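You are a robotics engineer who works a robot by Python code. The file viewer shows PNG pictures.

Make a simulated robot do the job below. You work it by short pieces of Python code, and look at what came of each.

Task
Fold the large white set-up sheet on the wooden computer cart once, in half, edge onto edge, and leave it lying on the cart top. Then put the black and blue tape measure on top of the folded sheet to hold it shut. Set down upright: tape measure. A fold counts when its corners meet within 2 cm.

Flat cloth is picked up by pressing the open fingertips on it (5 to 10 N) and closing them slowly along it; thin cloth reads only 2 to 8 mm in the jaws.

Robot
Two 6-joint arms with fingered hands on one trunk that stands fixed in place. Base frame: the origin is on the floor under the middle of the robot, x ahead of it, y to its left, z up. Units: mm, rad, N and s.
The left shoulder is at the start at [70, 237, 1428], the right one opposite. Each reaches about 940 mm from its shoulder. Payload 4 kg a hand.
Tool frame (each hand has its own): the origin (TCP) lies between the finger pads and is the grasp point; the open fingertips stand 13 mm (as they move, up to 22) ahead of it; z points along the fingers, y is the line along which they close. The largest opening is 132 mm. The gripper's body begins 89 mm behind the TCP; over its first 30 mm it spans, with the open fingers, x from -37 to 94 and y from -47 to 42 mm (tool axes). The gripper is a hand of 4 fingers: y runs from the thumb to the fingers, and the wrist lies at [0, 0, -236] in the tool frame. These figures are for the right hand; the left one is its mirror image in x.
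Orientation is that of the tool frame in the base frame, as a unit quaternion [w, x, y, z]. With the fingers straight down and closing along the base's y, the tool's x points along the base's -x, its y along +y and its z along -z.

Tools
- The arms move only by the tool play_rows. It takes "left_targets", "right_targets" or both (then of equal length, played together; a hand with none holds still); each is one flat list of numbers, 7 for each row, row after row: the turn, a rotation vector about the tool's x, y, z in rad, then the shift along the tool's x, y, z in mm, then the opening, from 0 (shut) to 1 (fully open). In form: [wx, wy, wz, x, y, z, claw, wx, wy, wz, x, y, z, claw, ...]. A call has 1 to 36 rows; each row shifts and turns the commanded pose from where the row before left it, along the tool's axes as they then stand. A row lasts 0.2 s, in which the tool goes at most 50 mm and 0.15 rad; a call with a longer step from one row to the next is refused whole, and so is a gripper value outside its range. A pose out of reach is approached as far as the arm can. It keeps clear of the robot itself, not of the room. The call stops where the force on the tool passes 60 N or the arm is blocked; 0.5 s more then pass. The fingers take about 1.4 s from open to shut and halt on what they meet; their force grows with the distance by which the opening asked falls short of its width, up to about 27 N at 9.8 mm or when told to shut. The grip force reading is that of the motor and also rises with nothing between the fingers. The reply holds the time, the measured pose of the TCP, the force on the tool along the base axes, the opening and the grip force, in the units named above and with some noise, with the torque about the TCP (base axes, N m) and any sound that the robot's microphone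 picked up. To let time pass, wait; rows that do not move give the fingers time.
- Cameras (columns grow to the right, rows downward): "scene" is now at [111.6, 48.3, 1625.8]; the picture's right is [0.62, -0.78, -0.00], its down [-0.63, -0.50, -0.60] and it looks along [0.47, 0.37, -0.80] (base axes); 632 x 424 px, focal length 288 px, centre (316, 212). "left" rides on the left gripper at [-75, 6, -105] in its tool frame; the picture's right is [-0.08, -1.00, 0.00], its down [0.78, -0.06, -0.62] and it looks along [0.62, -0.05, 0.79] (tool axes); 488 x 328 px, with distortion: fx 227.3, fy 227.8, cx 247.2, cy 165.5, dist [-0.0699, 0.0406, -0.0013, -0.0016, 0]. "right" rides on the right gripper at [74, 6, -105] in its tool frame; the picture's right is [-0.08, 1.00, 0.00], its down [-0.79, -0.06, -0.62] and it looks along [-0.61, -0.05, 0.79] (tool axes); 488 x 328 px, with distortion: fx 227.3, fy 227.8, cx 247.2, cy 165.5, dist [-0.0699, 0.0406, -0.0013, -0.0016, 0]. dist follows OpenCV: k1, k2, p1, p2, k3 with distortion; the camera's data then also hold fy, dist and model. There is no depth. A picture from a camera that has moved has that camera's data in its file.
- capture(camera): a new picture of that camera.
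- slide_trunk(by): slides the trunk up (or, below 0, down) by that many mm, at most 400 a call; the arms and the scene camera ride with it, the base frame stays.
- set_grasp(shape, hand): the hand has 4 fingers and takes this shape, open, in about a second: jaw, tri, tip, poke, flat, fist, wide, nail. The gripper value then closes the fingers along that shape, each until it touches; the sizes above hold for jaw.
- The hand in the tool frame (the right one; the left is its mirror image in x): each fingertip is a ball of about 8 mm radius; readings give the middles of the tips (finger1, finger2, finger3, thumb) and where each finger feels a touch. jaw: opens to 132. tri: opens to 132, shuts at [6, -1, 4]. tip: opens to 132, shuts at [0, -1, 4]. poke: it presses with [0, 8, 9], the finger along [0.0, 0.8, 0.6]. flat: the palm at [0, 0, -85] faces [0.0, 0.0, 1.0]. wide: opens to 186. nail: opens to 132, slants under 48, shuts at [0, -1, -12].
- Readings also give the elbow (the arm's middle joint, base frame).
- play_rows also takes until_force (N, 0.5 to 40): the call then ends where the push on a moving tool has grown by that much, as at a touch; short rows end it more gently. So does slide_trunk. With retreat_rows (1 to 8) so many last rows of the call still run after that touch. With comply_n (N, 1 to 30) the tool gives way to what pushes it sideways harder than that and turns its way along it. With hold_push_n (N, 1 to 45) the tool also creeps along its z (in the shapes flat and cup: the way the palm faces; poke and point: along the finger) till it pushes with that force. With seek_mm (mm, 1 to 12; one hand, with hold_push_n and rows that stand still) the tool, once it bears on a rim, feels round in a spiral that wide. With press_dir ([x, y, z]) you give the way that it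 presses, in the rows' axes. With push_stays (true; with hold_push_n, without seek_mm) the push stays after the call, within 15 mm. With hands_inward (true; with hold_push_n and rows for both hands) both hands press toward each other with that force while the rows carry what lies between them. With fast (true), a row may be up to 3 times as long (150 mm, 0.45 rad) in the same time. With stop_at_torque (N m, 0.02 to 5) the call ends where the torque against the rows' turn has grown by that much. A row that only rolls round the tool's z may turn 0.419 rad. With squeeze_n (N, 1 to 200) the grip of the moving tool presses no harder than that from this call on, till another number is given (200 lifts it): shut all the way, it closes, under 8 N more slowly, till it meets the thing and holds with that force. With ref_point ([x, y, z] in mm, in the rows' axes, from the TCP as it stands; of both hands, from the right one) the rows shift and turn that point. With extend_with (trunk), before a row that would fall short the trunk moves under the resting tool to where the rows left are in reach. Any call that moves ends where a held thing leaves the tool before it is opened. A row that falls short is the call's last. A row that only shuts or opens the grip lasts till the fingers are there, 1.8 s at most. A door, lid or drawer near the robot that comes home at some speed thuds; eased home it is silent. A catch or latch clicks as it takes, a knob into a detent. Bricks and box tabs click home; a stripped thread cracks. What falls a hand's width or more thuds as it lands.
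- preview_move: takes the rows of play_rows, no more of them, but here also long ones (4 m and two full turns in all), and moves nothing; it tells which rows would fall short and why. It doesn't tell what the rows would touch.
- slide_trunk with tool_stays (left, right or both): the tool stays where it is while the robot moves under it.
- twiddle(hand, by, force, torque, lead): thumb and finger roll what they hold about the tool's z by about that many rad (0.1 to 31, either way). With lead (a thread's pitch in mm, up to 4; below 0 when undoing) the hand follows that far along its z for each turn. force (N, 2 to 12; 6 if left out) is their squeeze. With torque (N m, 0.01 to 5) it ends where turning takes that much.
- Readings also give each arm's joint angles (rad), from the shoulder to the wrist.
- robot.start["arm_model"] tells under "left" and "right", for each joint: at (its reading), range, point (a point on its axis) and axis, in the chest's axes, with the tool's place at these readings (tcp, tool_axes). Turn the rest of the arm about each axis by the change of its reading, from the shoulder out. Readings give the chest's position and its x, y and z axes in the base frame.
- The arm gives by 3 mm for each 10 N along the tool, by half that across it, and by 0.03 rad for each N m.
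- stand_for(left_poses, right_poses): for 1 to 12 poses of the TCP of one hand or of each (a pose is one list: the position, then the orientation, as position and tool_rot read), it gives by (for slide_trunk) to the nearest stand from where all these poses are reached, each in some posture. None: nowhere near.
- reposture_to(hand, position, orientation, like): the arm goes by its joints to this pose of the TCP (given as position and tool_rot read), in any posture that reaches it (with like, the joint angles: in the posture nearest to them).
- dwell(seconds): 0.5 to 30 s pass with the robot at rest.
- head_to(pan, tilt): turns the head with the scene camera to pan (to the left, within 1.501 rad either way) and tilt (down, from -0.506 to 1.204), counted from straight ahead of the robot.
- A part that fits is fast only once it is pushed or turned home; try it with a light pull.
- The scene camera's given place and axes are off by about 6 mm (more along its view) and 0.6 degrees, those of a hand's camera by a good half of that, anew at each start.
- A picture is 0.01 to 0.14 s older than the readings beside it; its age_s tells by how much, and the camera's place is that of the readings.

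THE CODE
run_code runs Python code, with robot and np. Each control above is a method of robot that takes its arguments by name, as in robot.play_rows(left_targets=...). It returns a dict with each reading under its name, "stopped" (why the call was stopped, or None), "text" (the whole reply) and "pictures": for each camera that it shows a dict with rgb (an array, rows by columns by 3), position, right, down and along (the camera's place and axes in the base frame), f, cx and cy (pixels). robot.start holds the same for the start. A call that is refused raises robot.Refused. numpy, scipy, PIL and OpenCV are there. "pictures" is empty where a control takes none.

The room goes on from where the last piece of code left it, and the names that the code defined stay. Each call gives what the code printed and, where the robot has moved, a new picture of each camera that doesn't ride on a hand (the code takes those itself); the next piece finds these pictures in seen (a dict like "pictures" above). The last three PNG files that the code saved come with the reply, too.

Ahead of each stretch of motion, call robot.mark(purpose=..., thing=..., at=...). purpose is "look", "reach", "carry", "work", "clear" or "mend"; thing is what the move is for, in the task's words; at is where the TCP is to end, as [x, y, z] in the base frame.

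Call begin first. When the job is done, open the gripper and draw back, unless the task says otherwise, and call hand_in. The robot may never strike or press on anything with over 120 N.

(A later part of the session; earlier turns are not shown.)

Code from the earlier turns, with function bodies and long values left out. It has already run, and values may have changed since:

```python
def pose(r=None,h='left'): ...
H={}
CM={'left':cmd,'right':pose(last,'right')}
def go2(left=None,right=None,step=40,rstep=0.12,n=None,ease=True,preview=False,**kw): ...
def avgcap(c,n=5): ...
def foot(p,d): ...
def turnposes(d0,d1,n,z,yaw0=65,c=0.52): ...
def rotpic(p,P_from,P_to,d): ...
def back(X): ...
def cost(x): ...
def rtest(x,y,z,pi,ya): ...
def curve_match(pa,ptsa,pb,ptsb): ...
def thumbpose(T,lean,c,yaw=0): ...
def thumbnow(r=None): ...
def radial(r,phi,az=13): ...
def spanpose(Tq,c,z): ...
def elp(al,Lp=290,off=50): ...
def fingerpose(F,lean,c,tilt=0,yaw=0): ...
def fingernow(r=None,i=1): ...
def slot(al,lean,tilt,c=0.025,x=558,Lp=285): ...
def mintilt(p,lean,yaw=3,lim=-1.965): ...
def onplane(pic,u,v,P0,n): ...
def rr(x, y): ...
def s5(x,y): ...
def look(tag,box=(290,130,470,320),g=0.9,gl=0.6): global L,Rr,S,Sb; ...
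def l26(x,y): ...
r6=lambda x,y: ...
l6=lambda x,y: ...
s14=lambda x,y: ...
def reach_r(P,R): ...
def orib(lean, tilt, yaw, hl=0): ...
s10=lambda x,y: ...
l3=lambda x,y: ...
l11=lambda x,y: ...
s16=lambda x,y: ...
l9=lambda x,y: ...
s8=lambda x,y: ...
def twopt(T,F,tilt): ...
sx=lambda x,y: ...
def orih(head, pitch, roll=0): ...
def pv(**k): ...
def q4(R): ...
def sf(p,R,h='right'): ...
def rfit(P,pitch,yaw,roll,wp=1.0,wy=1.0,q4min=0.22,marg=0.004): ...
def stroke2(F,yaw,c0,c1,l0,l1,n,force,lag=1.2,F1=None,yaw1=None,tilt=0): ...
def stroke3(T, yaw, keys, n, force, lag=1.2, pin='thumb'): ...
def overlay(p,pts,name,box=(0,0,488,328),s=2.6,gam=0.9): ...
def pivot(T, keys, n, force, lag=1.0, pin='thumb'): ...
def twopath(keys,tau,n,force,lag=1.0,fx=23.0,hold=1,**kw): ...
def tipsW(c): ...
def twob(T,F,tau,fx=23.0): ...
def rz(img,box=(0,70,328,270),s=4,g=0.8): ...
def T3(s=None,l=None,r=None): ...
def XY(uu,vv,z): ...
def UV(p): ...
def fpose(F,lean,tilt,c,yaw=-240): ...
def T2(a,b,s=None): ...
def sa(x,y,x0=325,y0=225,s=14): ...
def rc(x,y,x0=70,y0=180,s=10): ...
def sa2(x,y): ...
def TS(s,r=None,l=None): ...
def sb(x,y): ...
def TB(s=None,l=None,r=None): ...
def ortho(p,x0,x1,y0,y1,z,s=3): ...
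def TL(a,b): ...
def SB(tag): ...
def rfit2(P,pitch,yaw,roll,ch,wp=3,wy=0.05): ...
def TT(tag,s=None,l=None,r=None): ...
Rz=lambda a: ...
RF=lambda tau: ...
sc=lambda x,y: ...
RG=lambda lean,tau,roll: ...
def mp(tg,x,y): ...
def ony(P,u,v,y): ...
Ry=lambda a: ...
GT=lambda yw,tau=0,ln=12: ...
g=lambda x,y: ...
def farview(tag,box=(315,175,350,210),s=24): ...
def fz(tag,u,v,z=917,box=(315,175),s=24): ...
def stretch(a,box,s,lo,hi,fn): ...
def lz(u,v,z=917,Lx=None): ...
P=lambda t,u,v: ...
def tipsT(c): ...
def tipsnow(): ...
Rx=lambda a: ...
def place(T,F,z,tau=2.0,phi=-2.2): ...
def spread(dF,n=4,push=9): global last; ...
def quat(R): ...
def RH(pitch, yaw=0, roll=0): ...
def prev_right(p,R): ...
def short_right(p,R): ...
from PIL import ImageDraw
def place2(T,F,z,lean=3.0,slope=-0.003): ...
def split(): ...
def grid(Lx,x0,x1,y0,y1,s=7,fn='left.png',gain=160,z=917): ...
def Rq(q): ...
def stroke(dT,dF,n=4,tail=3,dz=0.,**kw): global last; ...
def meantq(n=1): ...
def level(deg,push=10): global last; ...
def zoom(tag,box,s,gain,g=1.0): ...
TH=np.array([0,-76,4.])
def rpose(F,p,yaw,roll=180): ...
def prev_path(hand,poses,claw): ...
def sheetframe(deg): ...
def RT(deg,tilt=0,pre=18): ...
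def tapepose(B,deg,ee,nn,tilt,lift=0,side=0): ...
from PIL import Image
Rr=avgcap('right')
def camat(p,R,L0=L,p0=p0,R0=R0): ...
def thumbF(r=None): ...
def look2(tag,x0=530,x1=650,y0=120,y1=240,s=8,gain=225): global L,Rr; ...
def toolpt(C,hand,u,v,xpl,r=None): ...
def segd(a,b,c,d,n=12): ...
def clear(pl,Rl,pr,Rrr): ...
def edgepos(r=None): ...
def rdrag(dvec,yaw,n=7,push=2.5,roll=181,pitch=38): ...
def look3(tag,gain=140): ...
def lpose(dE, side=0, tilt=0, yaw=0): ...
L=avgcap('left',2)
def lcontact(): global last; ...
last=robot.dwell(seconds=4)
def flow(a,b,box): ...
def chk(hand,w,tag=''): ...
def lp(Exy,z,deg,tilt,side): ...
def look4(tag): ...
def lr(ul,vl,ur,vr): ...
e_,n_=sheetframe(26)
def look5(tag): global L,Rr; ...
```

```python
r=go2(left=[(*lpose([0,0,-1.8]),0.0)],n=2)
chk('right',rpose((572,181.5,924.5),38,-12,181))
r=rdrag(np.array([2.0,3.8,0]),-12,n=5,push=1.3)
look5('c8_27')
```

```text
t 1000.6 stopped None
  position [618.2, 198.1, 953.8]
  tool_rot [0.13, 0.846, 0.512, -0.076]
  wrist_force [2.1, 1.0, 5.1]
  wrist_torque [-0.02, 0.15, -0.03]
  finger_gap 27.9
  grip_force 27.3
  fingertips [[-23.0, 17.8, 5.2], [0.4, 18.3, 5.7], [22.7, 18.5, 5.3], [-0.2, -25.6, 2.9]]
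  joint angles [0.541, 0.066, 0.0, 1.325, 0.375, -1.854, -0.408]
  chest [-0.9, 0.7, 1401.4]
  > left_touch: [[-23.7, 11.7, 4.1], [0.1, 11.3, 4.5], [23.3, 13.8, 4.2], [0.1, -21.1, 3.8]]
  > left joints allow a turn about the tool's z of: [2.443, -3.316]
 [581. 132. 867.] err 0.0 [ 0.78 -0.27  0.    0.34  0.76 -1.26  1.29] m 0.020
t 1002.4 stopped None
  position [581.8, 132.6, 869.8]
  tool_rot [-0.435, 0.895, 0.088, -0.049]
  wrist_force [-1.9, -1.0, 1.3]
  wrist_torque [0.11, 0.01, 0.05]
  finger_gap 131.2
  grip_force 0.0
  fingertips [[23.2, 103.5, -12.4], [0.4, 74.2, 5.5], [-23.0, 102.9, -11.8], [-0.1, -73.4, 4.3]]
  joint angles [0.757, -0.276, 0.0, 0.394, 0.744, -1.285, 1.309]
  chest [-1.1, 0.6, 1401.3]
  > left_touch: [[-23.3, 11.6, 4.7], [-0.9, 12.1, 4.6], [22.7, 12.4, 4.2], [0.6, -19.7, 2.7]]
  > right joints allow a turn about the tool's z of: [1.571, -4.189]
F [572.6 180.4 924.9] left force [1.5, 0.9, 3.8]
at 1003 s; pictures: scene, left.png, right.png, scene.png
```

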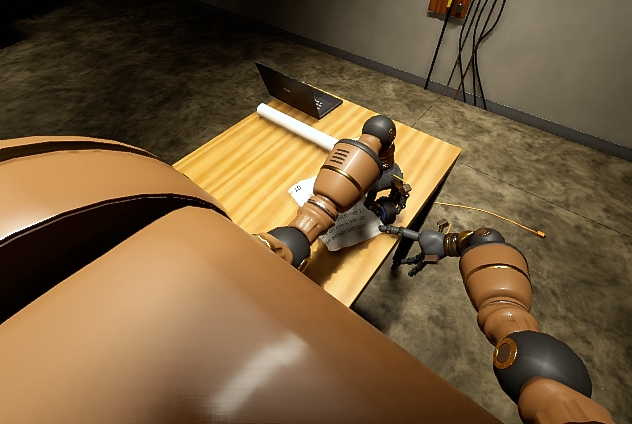

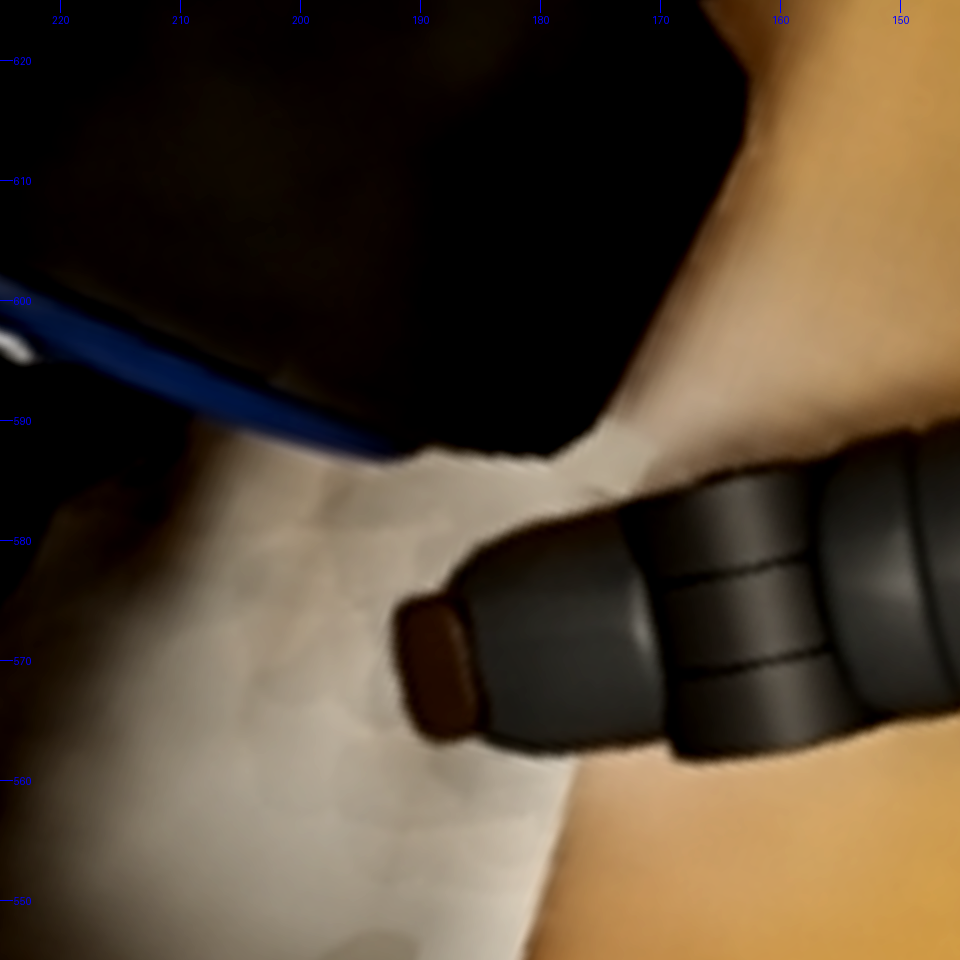

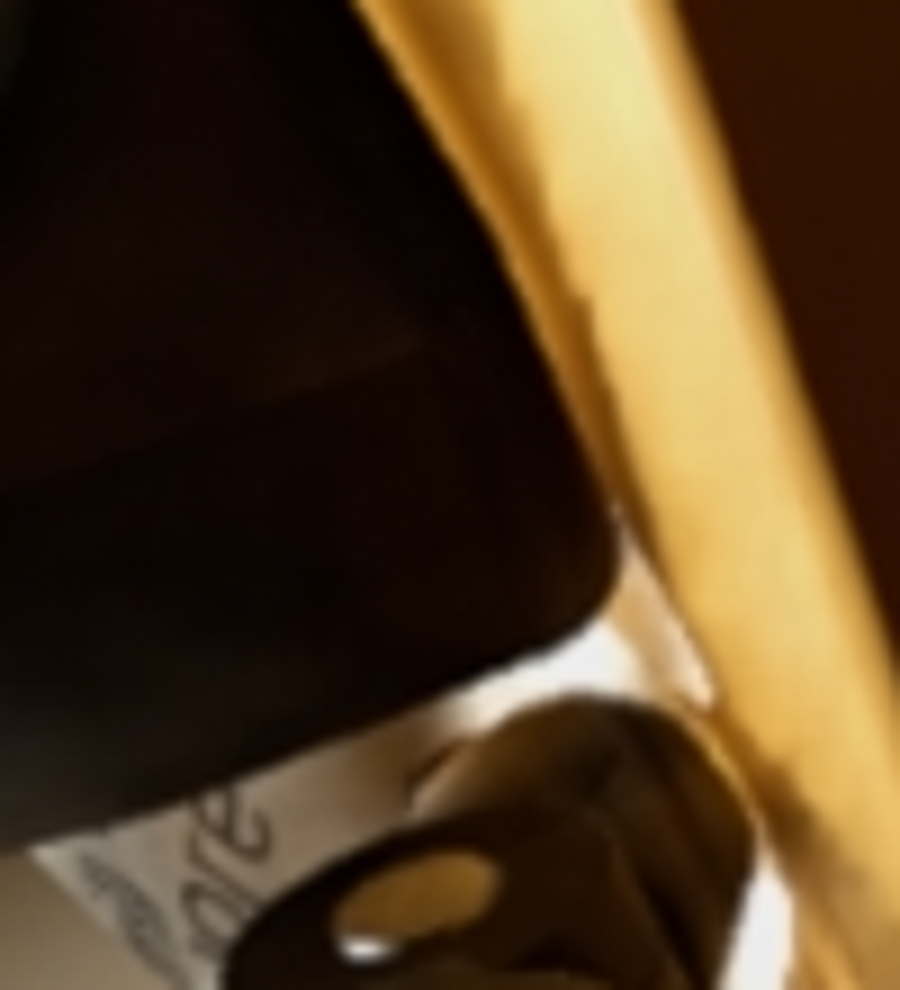

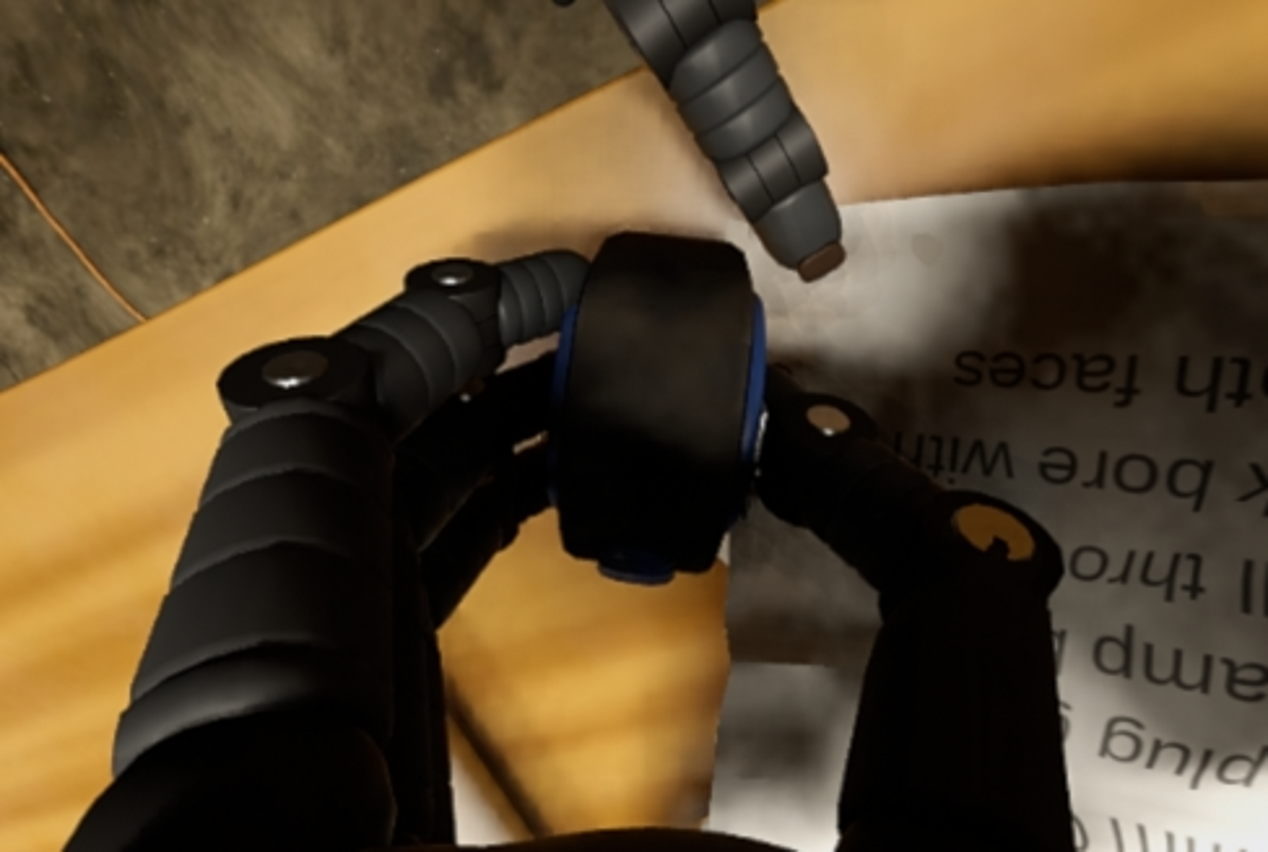

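```python
r=rdrag(np.array([0,0,-0.3]),-12,n=5,push=3.5)
robot.mark(purpose='carry',thing='tape measure',at=[float(v) for v in lp(np.array([576,207.]),915,15,0,0)[0]])
r=go2(left=[(*lpose([0,0,7]-1.0*n_),0.0)],n=5)
print(edgepos(),thumbF(),last['right_wrist_force'])
look5('c8_28')
```

```text
t 1004.0 stopped None
  position [581.5, 132.2, 866.7]
  tool_rot [-0.437, 0.894, 0.084, -0.048]
  wrist_force [-0.4, -0.8, 2.9]
  wrist_torque [0.22, 0.04, 0.02]
  finger_gap 131.8
  grip_force 0.0
  fingertips [[23.2, 103.5, -12.4], [0.4, 74.2, 5.5], [-23.0, 102.9, -11.8], [-0.5, -75.3, 3.5]]
  joint angles [0.745, -0.276, 0.0, 0.408, 0.747, -1.283, 1.312]
  chest [-1.1, 0.5, 1401.4]
  > left_touch: [[-22.5, 10.9, 3.8], [-0.1, 11.1, 4.8], [23.1, 13.2, 4.1], [0.8, -20.4, 3.4]]
  > right_touch: [-, -, -, [0.6, -67.8, 9.1]]
  > right joints allow a turn about the tool's z of: [1.571, -4.189]
F [572.3 180.3 924. ] left force [1.4, 0.9, 4.0]
t 1005.6 stopped None
  position [619.0, 197.8, 958.5]
  tool_rot [0.129, 0.846, 0.513, -0.075]
  wrist_force [0.0, -0.1, -2.6]
  wrist_torque [-0.03, 0.01, 0.02]
  finger_gap 27.7
  grip_force 26.7
  fingertips [[-23.0, 17.8, 5.2], [0.4, 18.3, 5.7], [22.7, 18.5, 5.3], [-0.2, -25.6, 2.9]]
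  joint angles [0.545, 0.066, 0.0, 1.328, 0.374, -1.861, -0.405]
  chest [-0.3, 1.1, 1402.4]
  > left_touch: [[-23.0, 12.0, 4.9], [-0.5, 12.4, 4.9], [22.9, 11.9, 3.6], [0.6, -19.9, 3.2]]
  > right_touch: [-, -, -, [-0.3, -69.1, 8.8]]
  > left joints allow a turn about the tool's z of: [2.618, -3.316]
[604.41 170.48 916.8 ] [572.78 180.99 923.  ] [-1.2, -0.6, 2.2]
at 1006 s; pictures: scene, left.png, right.png, scene.png
```

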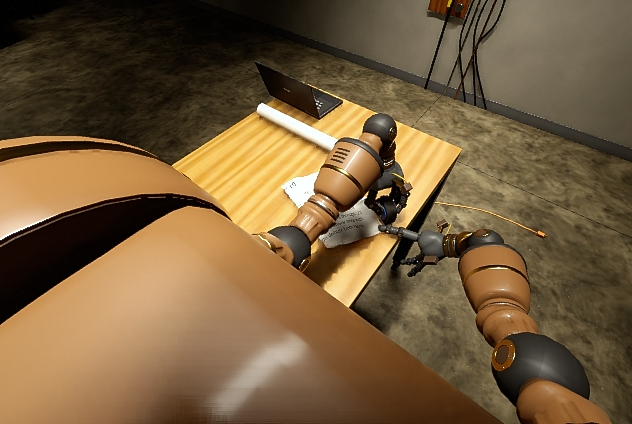

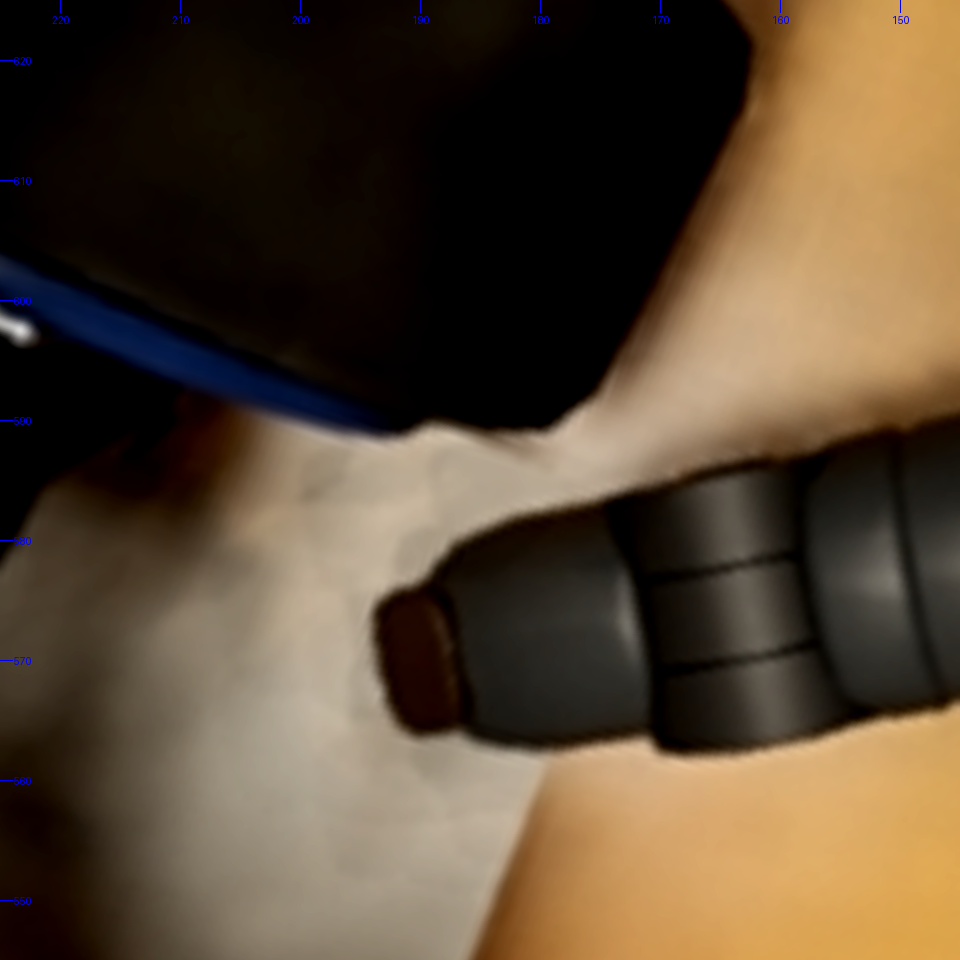

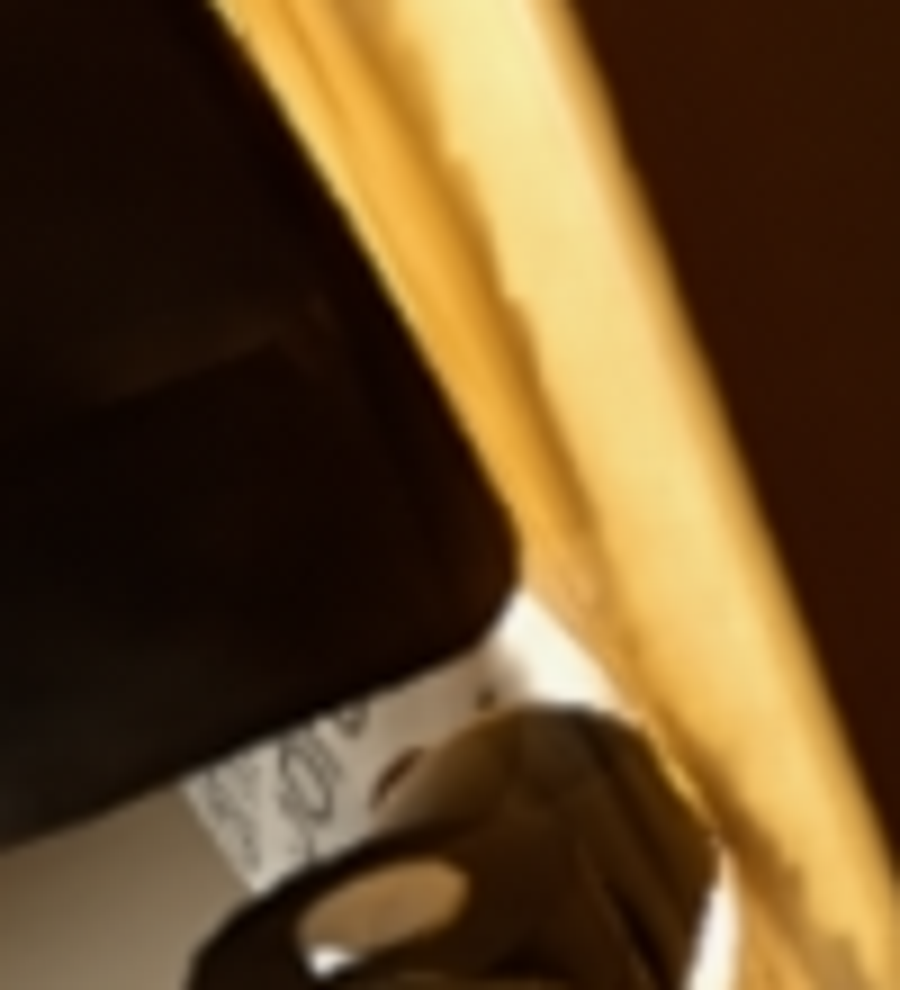

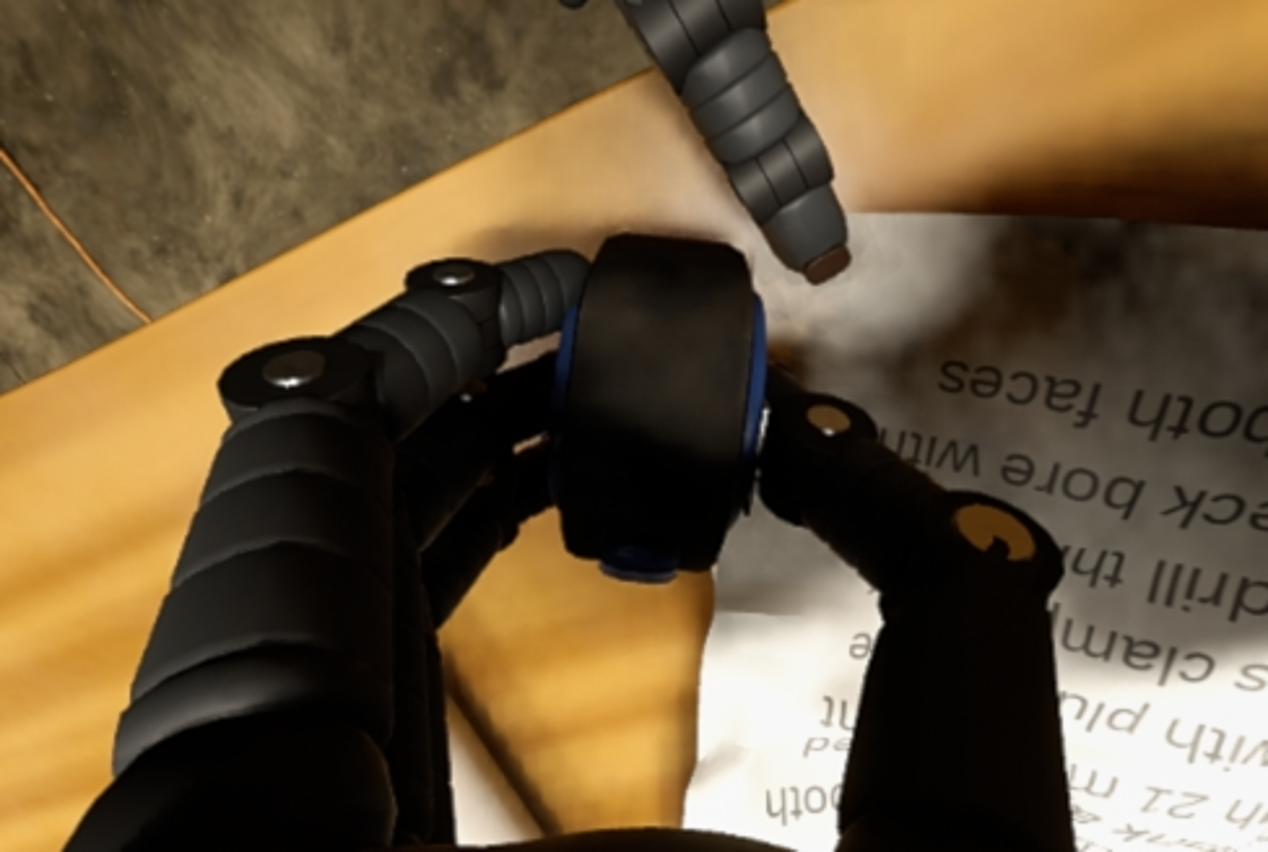

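```python
qL=np.array(last['left_joint angles'])
for Exy,z,deg,tilt,side in [((604,172),945,28,3,-2.5),((592,195),950,25,8,2),((587,186),935,25,12,8),((587,186),918,25,12,12),((587,186),919,25,12,15),((587,186),919,25,18,15),((587,186),919,15,15,15),((587,186),920,15,15,20),((587,186),920,15,20,20),((587,186),915,15,0,0)]:
    chk('left',lp(np.array(Exy,float),z,deg,tilt,side),str((Exy,z,deg,tilt,side)))
```

```text
((604, 172), 945, 28, 3, -2.5) [618. 199. 987.] err 0.0 [ 0.56  0.07  0.    1.38  0.39 -1.92 -0.38] m 0.301
((592, 195), 950, 25, 8, 2) [606. 218. 994.] err 0.0 [ 0.55  0.06  0.    1.44  0.26 -1.99 -0.35] m 0.285
((587, 186), 935, 25, 12, 8) [605. 204. 980.] err 1.5 [ 0.58 -0.03  0.    1.36  0.06 -2.01 -0.38] m 0.205
((587, 186), 918, 25, 12, 12) [607. 203. 963.] err 0.0 [ 0.62 -0.04  0.    1.23  0.02 -1.99 -0.38] m 0.203
((587, 186), 919, 25, 12, 15) [609. 202. 963.] err 0.0 [ 0.66 -0.05  0.    1.16 -0.01 -2.01 -0.38] m 0.206
((587, 186), 919, 25, 18, 15) [608. 197. 965.] err 0.0 [ 0.63 -0.11  0.    1.22 -0.16 -1.99 -0.42] m 0.140
((587, 186), 919, 15, 15, 15) [606. 203. 964.] err 0.8 [ 0.64 -0.06  0.    1.21 -0.04 -2.01 -0.22] m 0.190
((587, 186), 920, 15, 15, 20) [610. 202. 964.] err 4.6 [ 0.72 -0.07  0.    1.04 -0.06 -2.01 -0.22] m 0.208
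((587, 186), 920, 15, 20, 20) [609. 198. 965.] err 3.2 [ 0.7  -0.11  0.    1.08 -0.18 -2.01 -0.25] m 0.157
((587, 186), 915, 15, 0, 0) [597. 218. 955.] err 0.0 [ 0.47  0.13  0.    1.42  0.47 -1.86 -0.16] m 0.331
at 1006 s; pictures: none, as the robot has not moved
```

```python
robot.mark(purpose='mend',thing='set-up sheet, drawn back for another push',at=[float(v) for v in rpose((553,153,924),38,-16.5,181)[0]])
wa=lp(np.array([606,176.]),942,28,3,-2.5);wb=lp(np.array([596,199.]),952,25,8,0)
print(prev_path('left',[wa,wb],0.0))
r=go2(left=[(*wa,0.0),(*wb,0.0)],step=15)
F=last['right_position']+Rq(last['right_tool_rot'])@TH
r=rdrag(np.array([553,153,F[2]])-F,-16.5,n=10,push=2.5)
look4('c8_29')
```

```text
every row is in reach
t 1007.3 stopped None
  position [611.0, 222.6, 997.3]
  tool_rot [0.091, 0.837, 0.537, -0.047]
  wrist_force [-0.4, 0.3, -3.2]
  wrist_torque [-0.04, -0.01, 0.01]
  finger_gap 27.7
  grip_force 26.8
  fingertips [[-23.0, 17.8, 5.2], [0.4, 18.3, 5.7], [22.7, 18.5, 5.3], [-0.2, -25.6, 2.9]]
  joint angles [0.546, 0.08, 0.0, 1.457, 0.298, -1.977, -0.347]
  chest [-0.5, 1.2, 1402.4]
  > left_touch: [[-23.5, 12.8, 5.5], [0.0, 11.3, 5.2], [23.4, 12.3, 4.0], [-0.2, -19.7, 3.2]]
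  > right_touch: [-, -, -, [0.3, -68.6, 9.4]]
  > left joints allow a turn about the tool's z of: [2.618, -3.316]
t 1009.7 stopped None
  position [566.3, 105.3, 866.0]
  tool_rot [-0.431, 0.892, 0.12, -0.065]
  wrist_force [1.4, 1.3, 4.0]
  wrist_torque [0.09, 0.05, -0.06]
  finger_gap 131.8
  grip_force 0.1
  fingertips [[23.2, 103.5, -12.4], [0.4, 74.2, 5.5], [-23.0, 102.9, -11.8], [-0.1, -74.8, 4.7]]
  joint angles [0.681, -0.248, 0.0, 0.543, 0.712, -1.415, 1.293]
  chest [-0.5, 1.1, 1402.4]
  > left_touch: [[-22.6, 12.4, 4.8], [0.5, 11.8, 5.5], [23.8, 12.5, 3.6], [0.7, -19.7, 2.9]]
  > right_touch: [-, -, -, [0.1, -69.3, 9.3]]
  > right joints allow a turn about the tool's z of: [1.571, -4.189]
F [553.4 153.7 921.8] left force [-0.3, 0.2, -1.9]
at 1010 s; pictures: scene, left.png, right.png, scene.png
```

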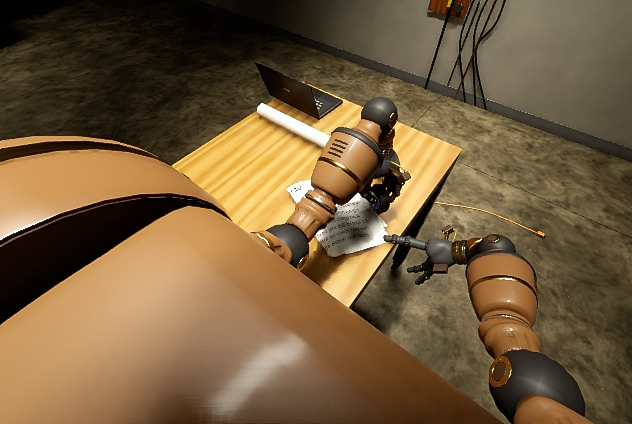

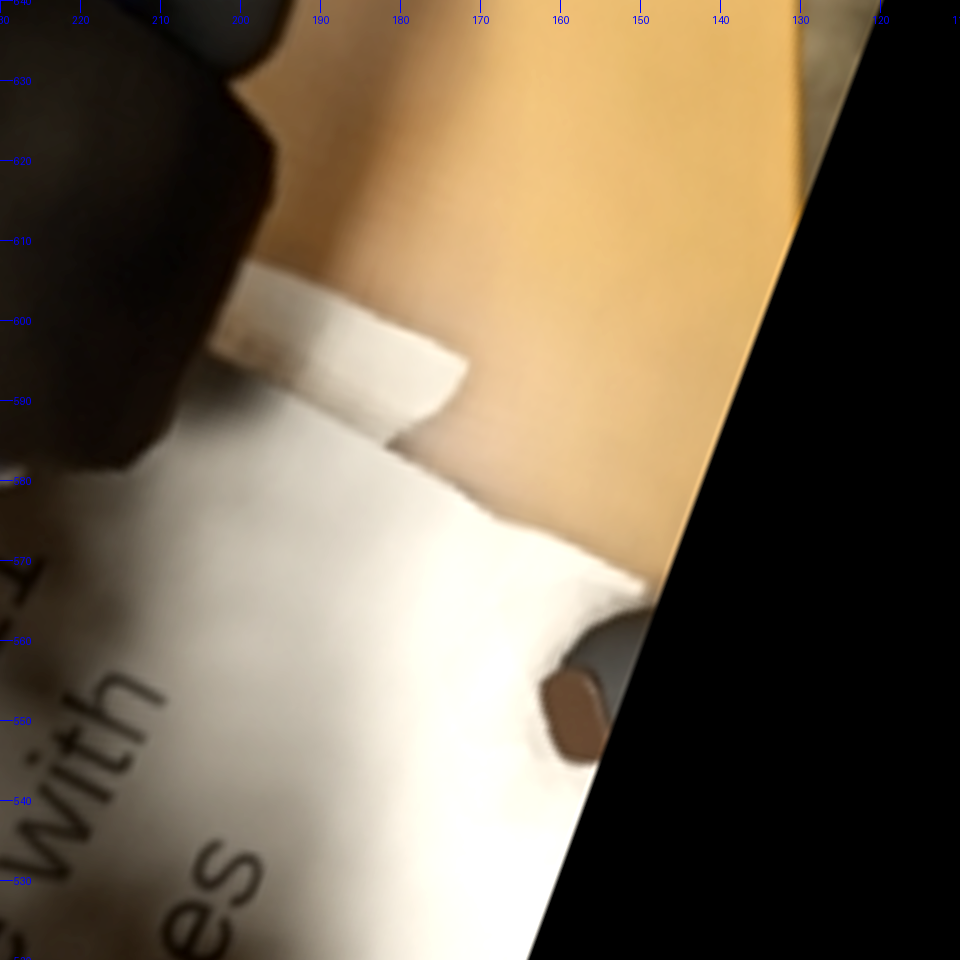

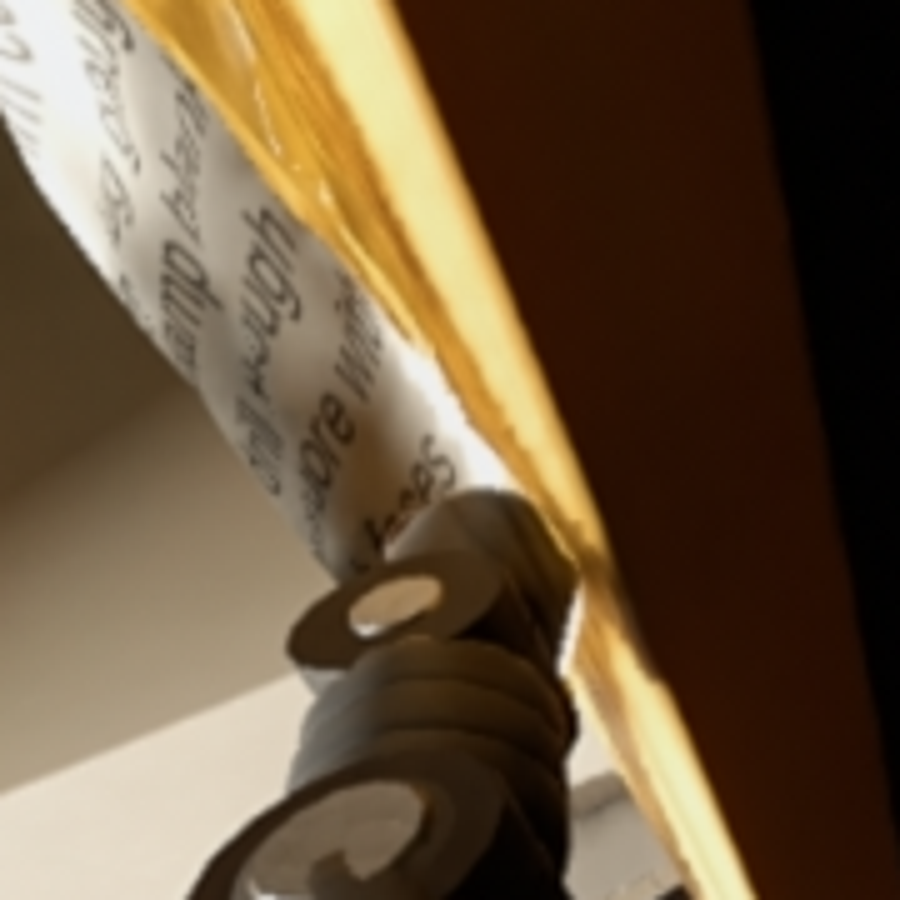

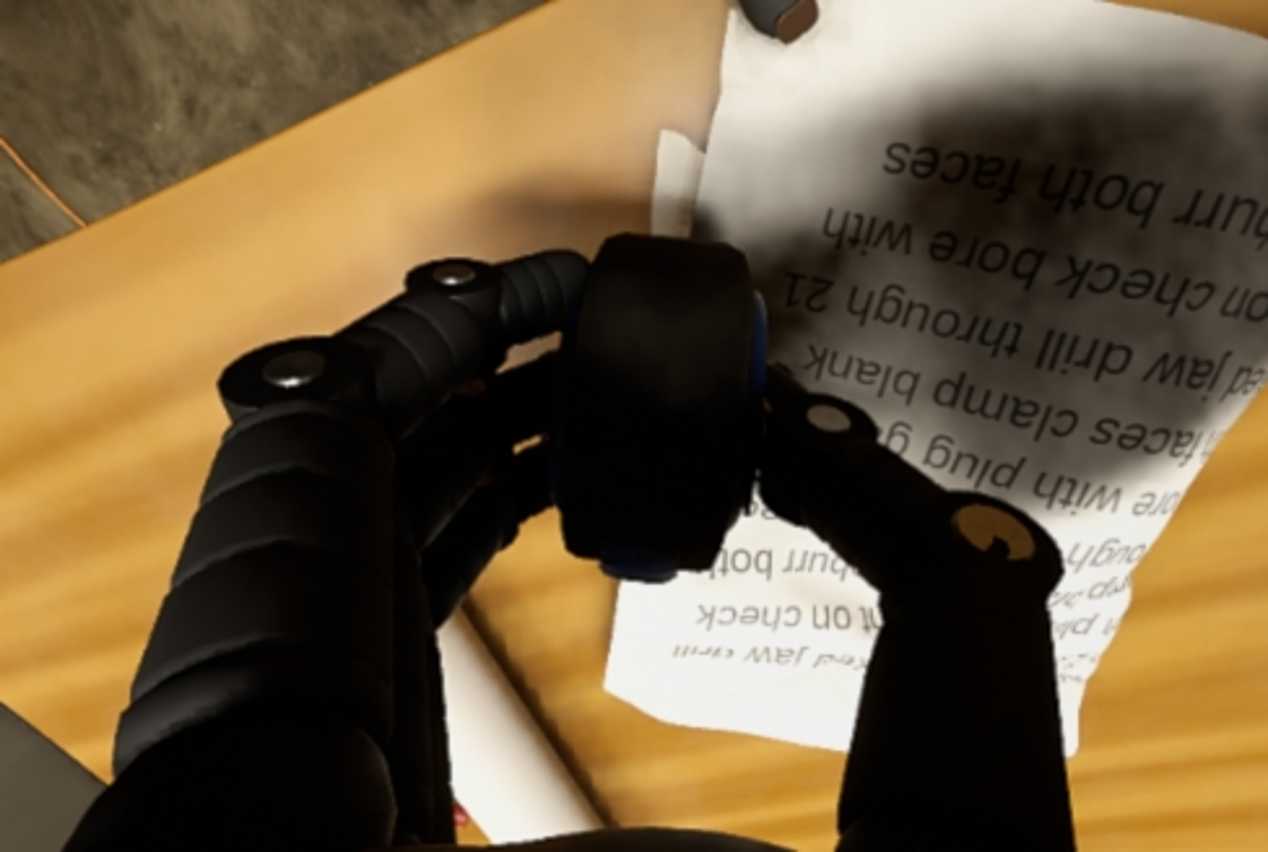

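```python
Ep=np.array([584.3,192.])
for z,tilt,side in [(938,13,4),(929,15,8),(922,16,11),(917,16,12),(913,16,12),(917,16,14)]:
    chk('left',lp(Ep,z,23,tilt,side),str((z,tilt,side)))
a=L['rgb'][:70,240:340].astype(float)
Image.fromarray(np.clip((a-60)*1.45,0,255).astype(np.uint8)).resize((1200,840),Image.BICUBIC).save('left.png')
```

```text
(938, 13, 4) [598. 211. 984.] err 0.0 [ 0.52 -0.01  0.    1.48  0.1  -1.99 -0.35] m 0.208
(929, 15, 8) [600. 209. 976.] err 0.0 [ 0.55 -0.04  0.    1.4  -0.   -2.   -0.37] m 0.181
(922, 16, 11) [602. 207. 968.] err 0.0 [ 0.58 -0.06  0.    1.32 -0.06 -2.   -0.38] m 0.170
(917, 16, 12) [603. 207. 963.] err 0.0 [ 0.59 -0.07  0.    1.29 -0.07 -1.99 -0.38] m 0.170
(913, 16, 12) [603. 207. 959.] err 0.0 [ 0.59 -0.07  0.    1.28 -0.07 -1.98 -0.38] m 0.170
(917, 16, 14) [605. 206. 963.] err 0.0 [ 0.62 -0.07  0.    1.24 -0.08 -2.   -0.38] m 0.173
at 1010 s; pictures: left.png
```

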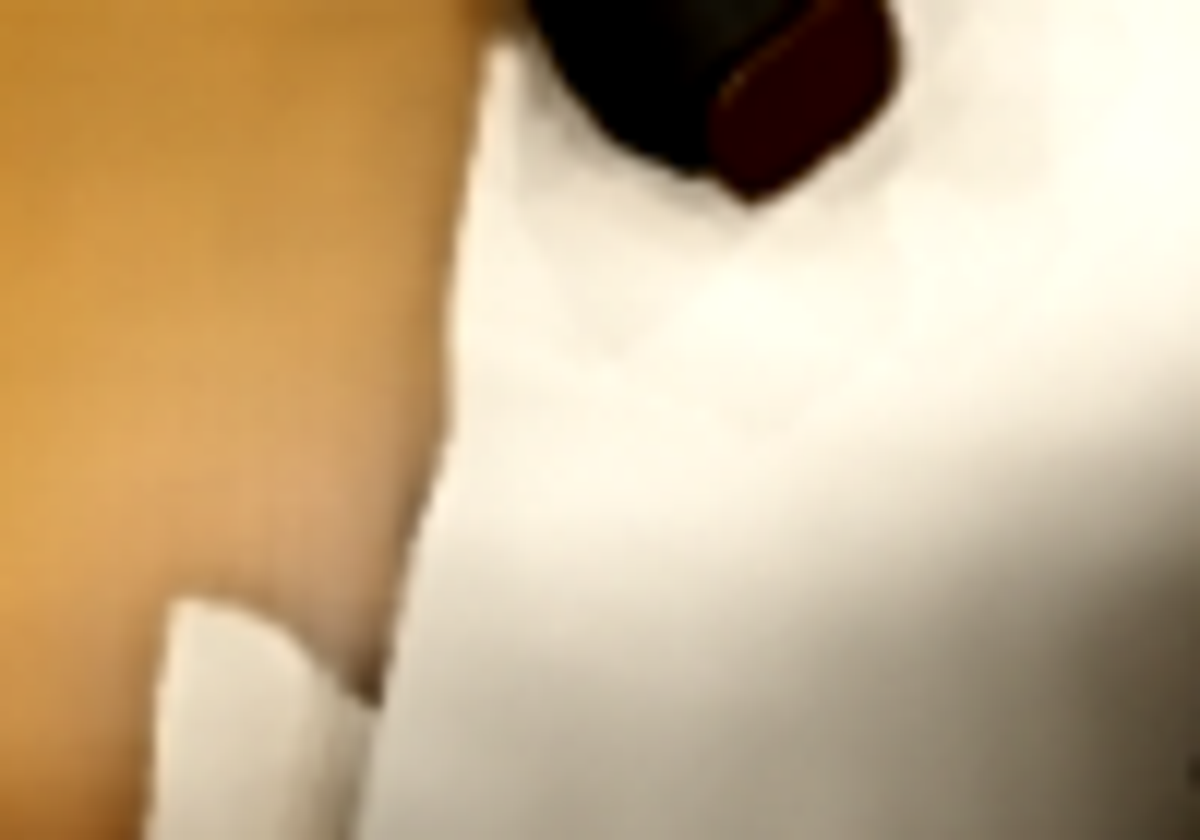

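```python
robot.mark(purpose='work',thing='set-up sheet, lower strip pinned with the tape measure',at=[float(v) for v in lp(Ep,917,23,16,12)[0]])
CM['right']=pose(last,'right')
r=go2(right=[(*rpose((553,152,932),38,-16.5,181),1.0),(*rpose((552,146,940),38,-17,181),1.0)],step=6)
look4('c8_30')
a=L['rgb'][:70,240:340].astype(float)
Image.fromarray(np.clip((a-60)*1.45,0,255).astype(np.uint8)).resize((1200,840),Image.BICUBIC).save('scene.png')
```

```text
t 1011.2 stopped None
  position [565.6, 97.7, 883.5]
  tool_rot [-0.433, 0.89, 0.126, -0.071]
  wrist_force [0.4, 0.2, -1.0]
  wrist_torque [0.02, 0.02, -0.01]
  finger_gap 131.1
  grip_force 0.1
  fingertips [[23.2, 103.5, -12.4], [0.4, 74.2, 5.5], [-23.0, 102.9, -11.8], [-0.1, -74.8, 4.7]]
  joint angles [0.649, -0.243, 0.0, 0.648, 0.707, -1.496, 1.328]
  chest [0.1, 1.1, 1402.4]
  > left_touch: [[-23.0, 12.1, 5.3], [0.1, 12.1, 4.6], [22.9, 11.8, 4.1], [0.1, -20.1, 3.0]]
  > right joints allow a turn about the tool's z of: [1.571, -4.189]
at 1011 s; pictures: scene, left.png, right.png, scene.png
```

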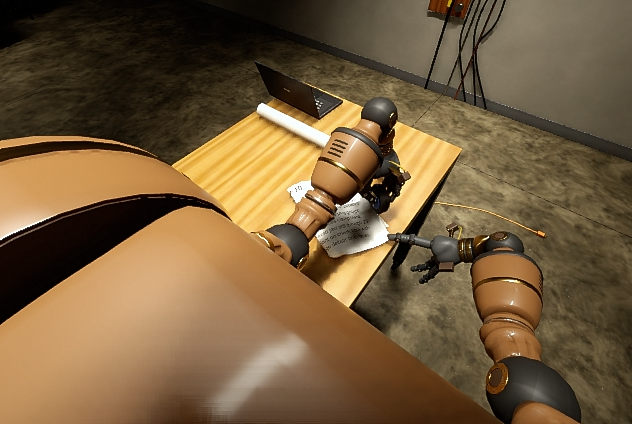

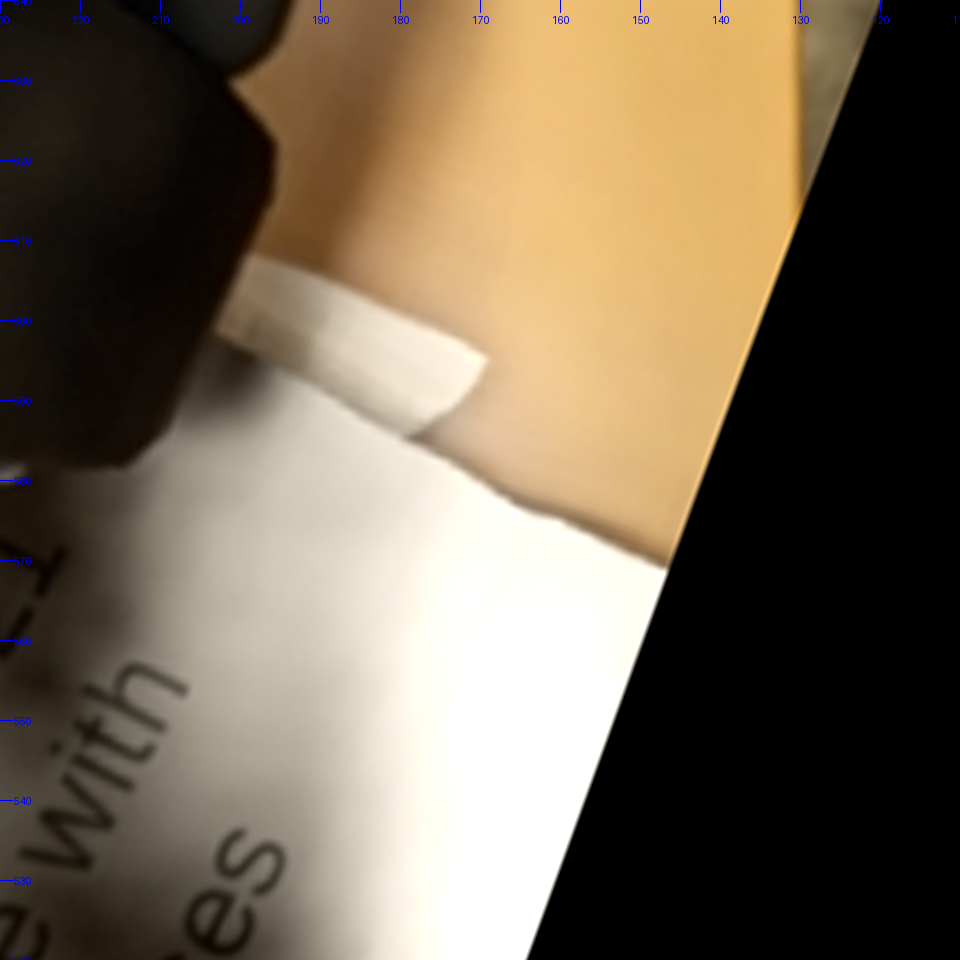

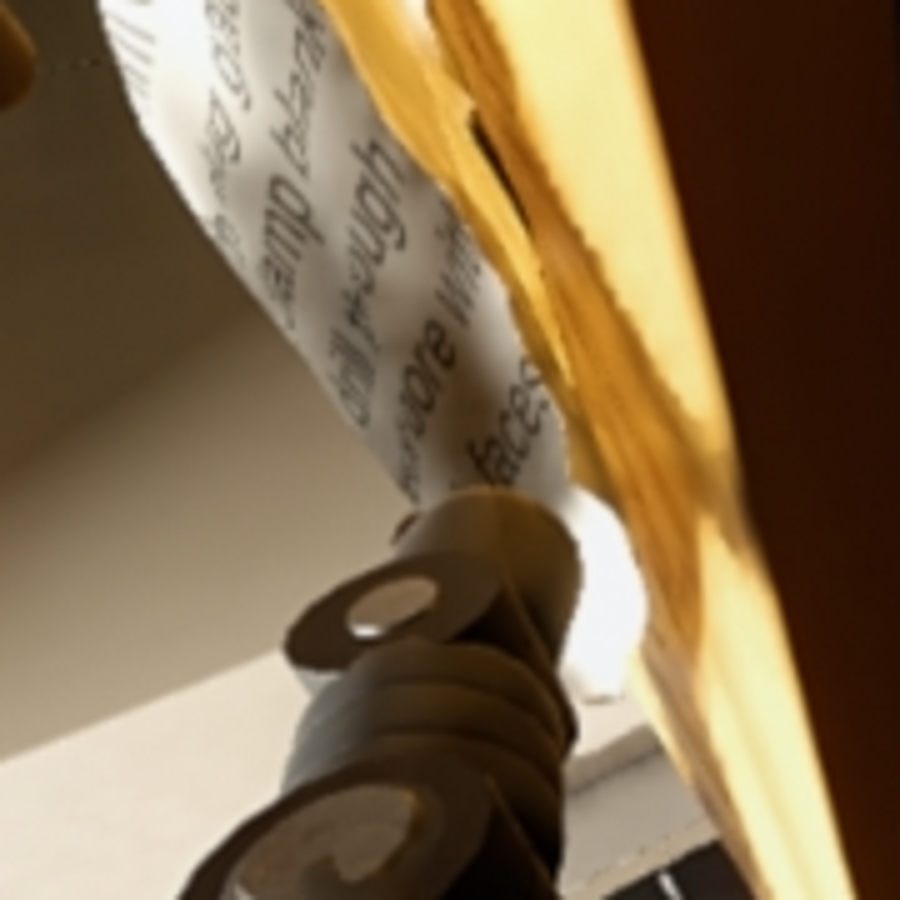

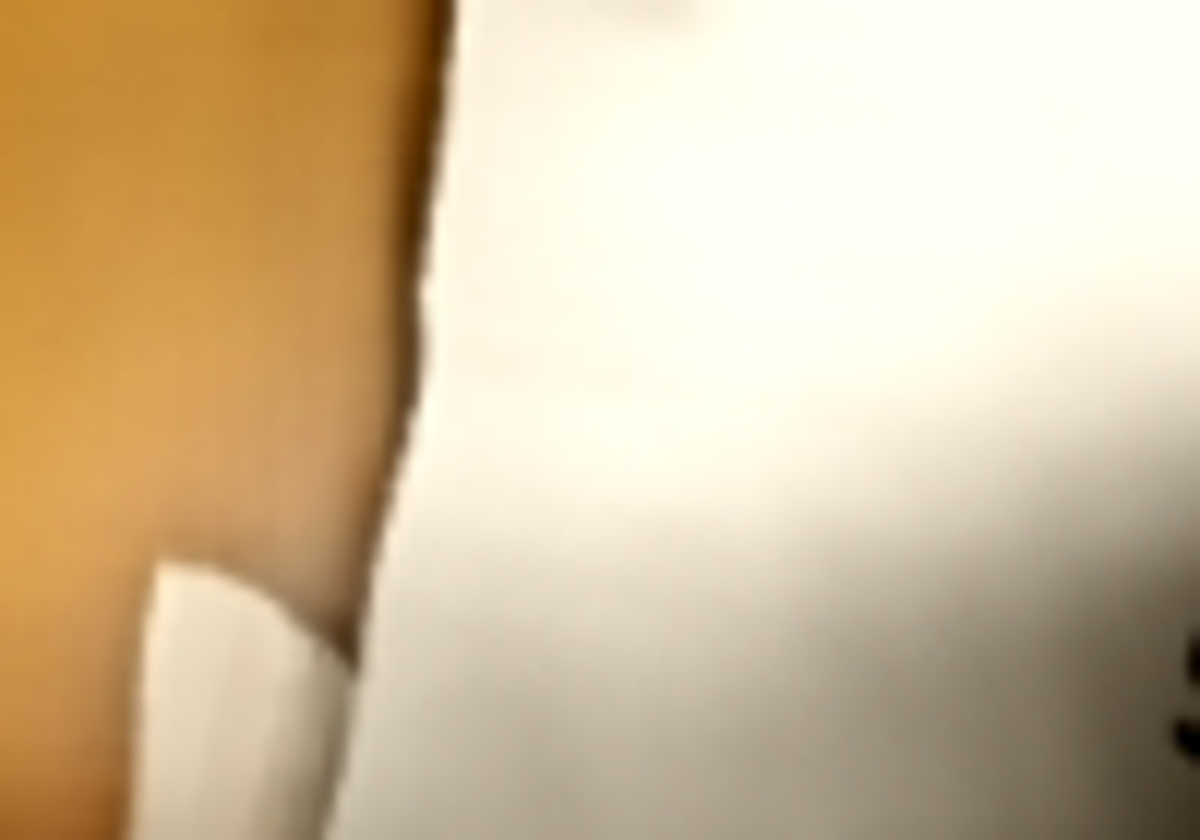

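```python
Ep=np.array([585.3,189.8])
ws=[(*lp(Ep+[2,3],939,23,13,4),0.0),(*lp(Ep,930,23,15,8),0.0),(*lp(Ep,923,23,16,11),0.0)]
print(prev_path('left',[w[:2] for w in ws],0.0))
r=go2(left=ws,step=7,rstep=0.06)
print(edgepos())
look5('c8_31')
```

```text
every row is in reach
t 1013.3 stopped None
  position [605.9, 204.6, 970.5]
  tool_rot [-0.026, 0.832, 0.552, -0.036]
  wrist_force [0.1, 0.4, -3.2]
  wrist_torque [-0.03, -0.02, -0.01]
  finger_gap 27.7
  grip_force 26.6
  fingertips [[-23.0, 17.8, 5.2], [0.4, 18.3, 5.7], [22.7, 18.5, 5.3], [-0.2, -25.6, 2.9]]
  joint angles [0.583, -0.07, 0.0, 1.33, -0.063, -2.0, -0.38]
  chest [-0.0, 1.3, 1402.4]
  > left_touch: [[-22.4, 12.4, 4.5], [-0.7, 12.1, 5.2], [23.4, 12.0, 4.2], [0.3, -20.8, 3.5]]
  > left joints allow a turn about the tool's z of: [2.618, -3.316]
[588.04 189.79 924.03]
at 1013 s; pictures: scene, left.png, right.png, scene.png
```

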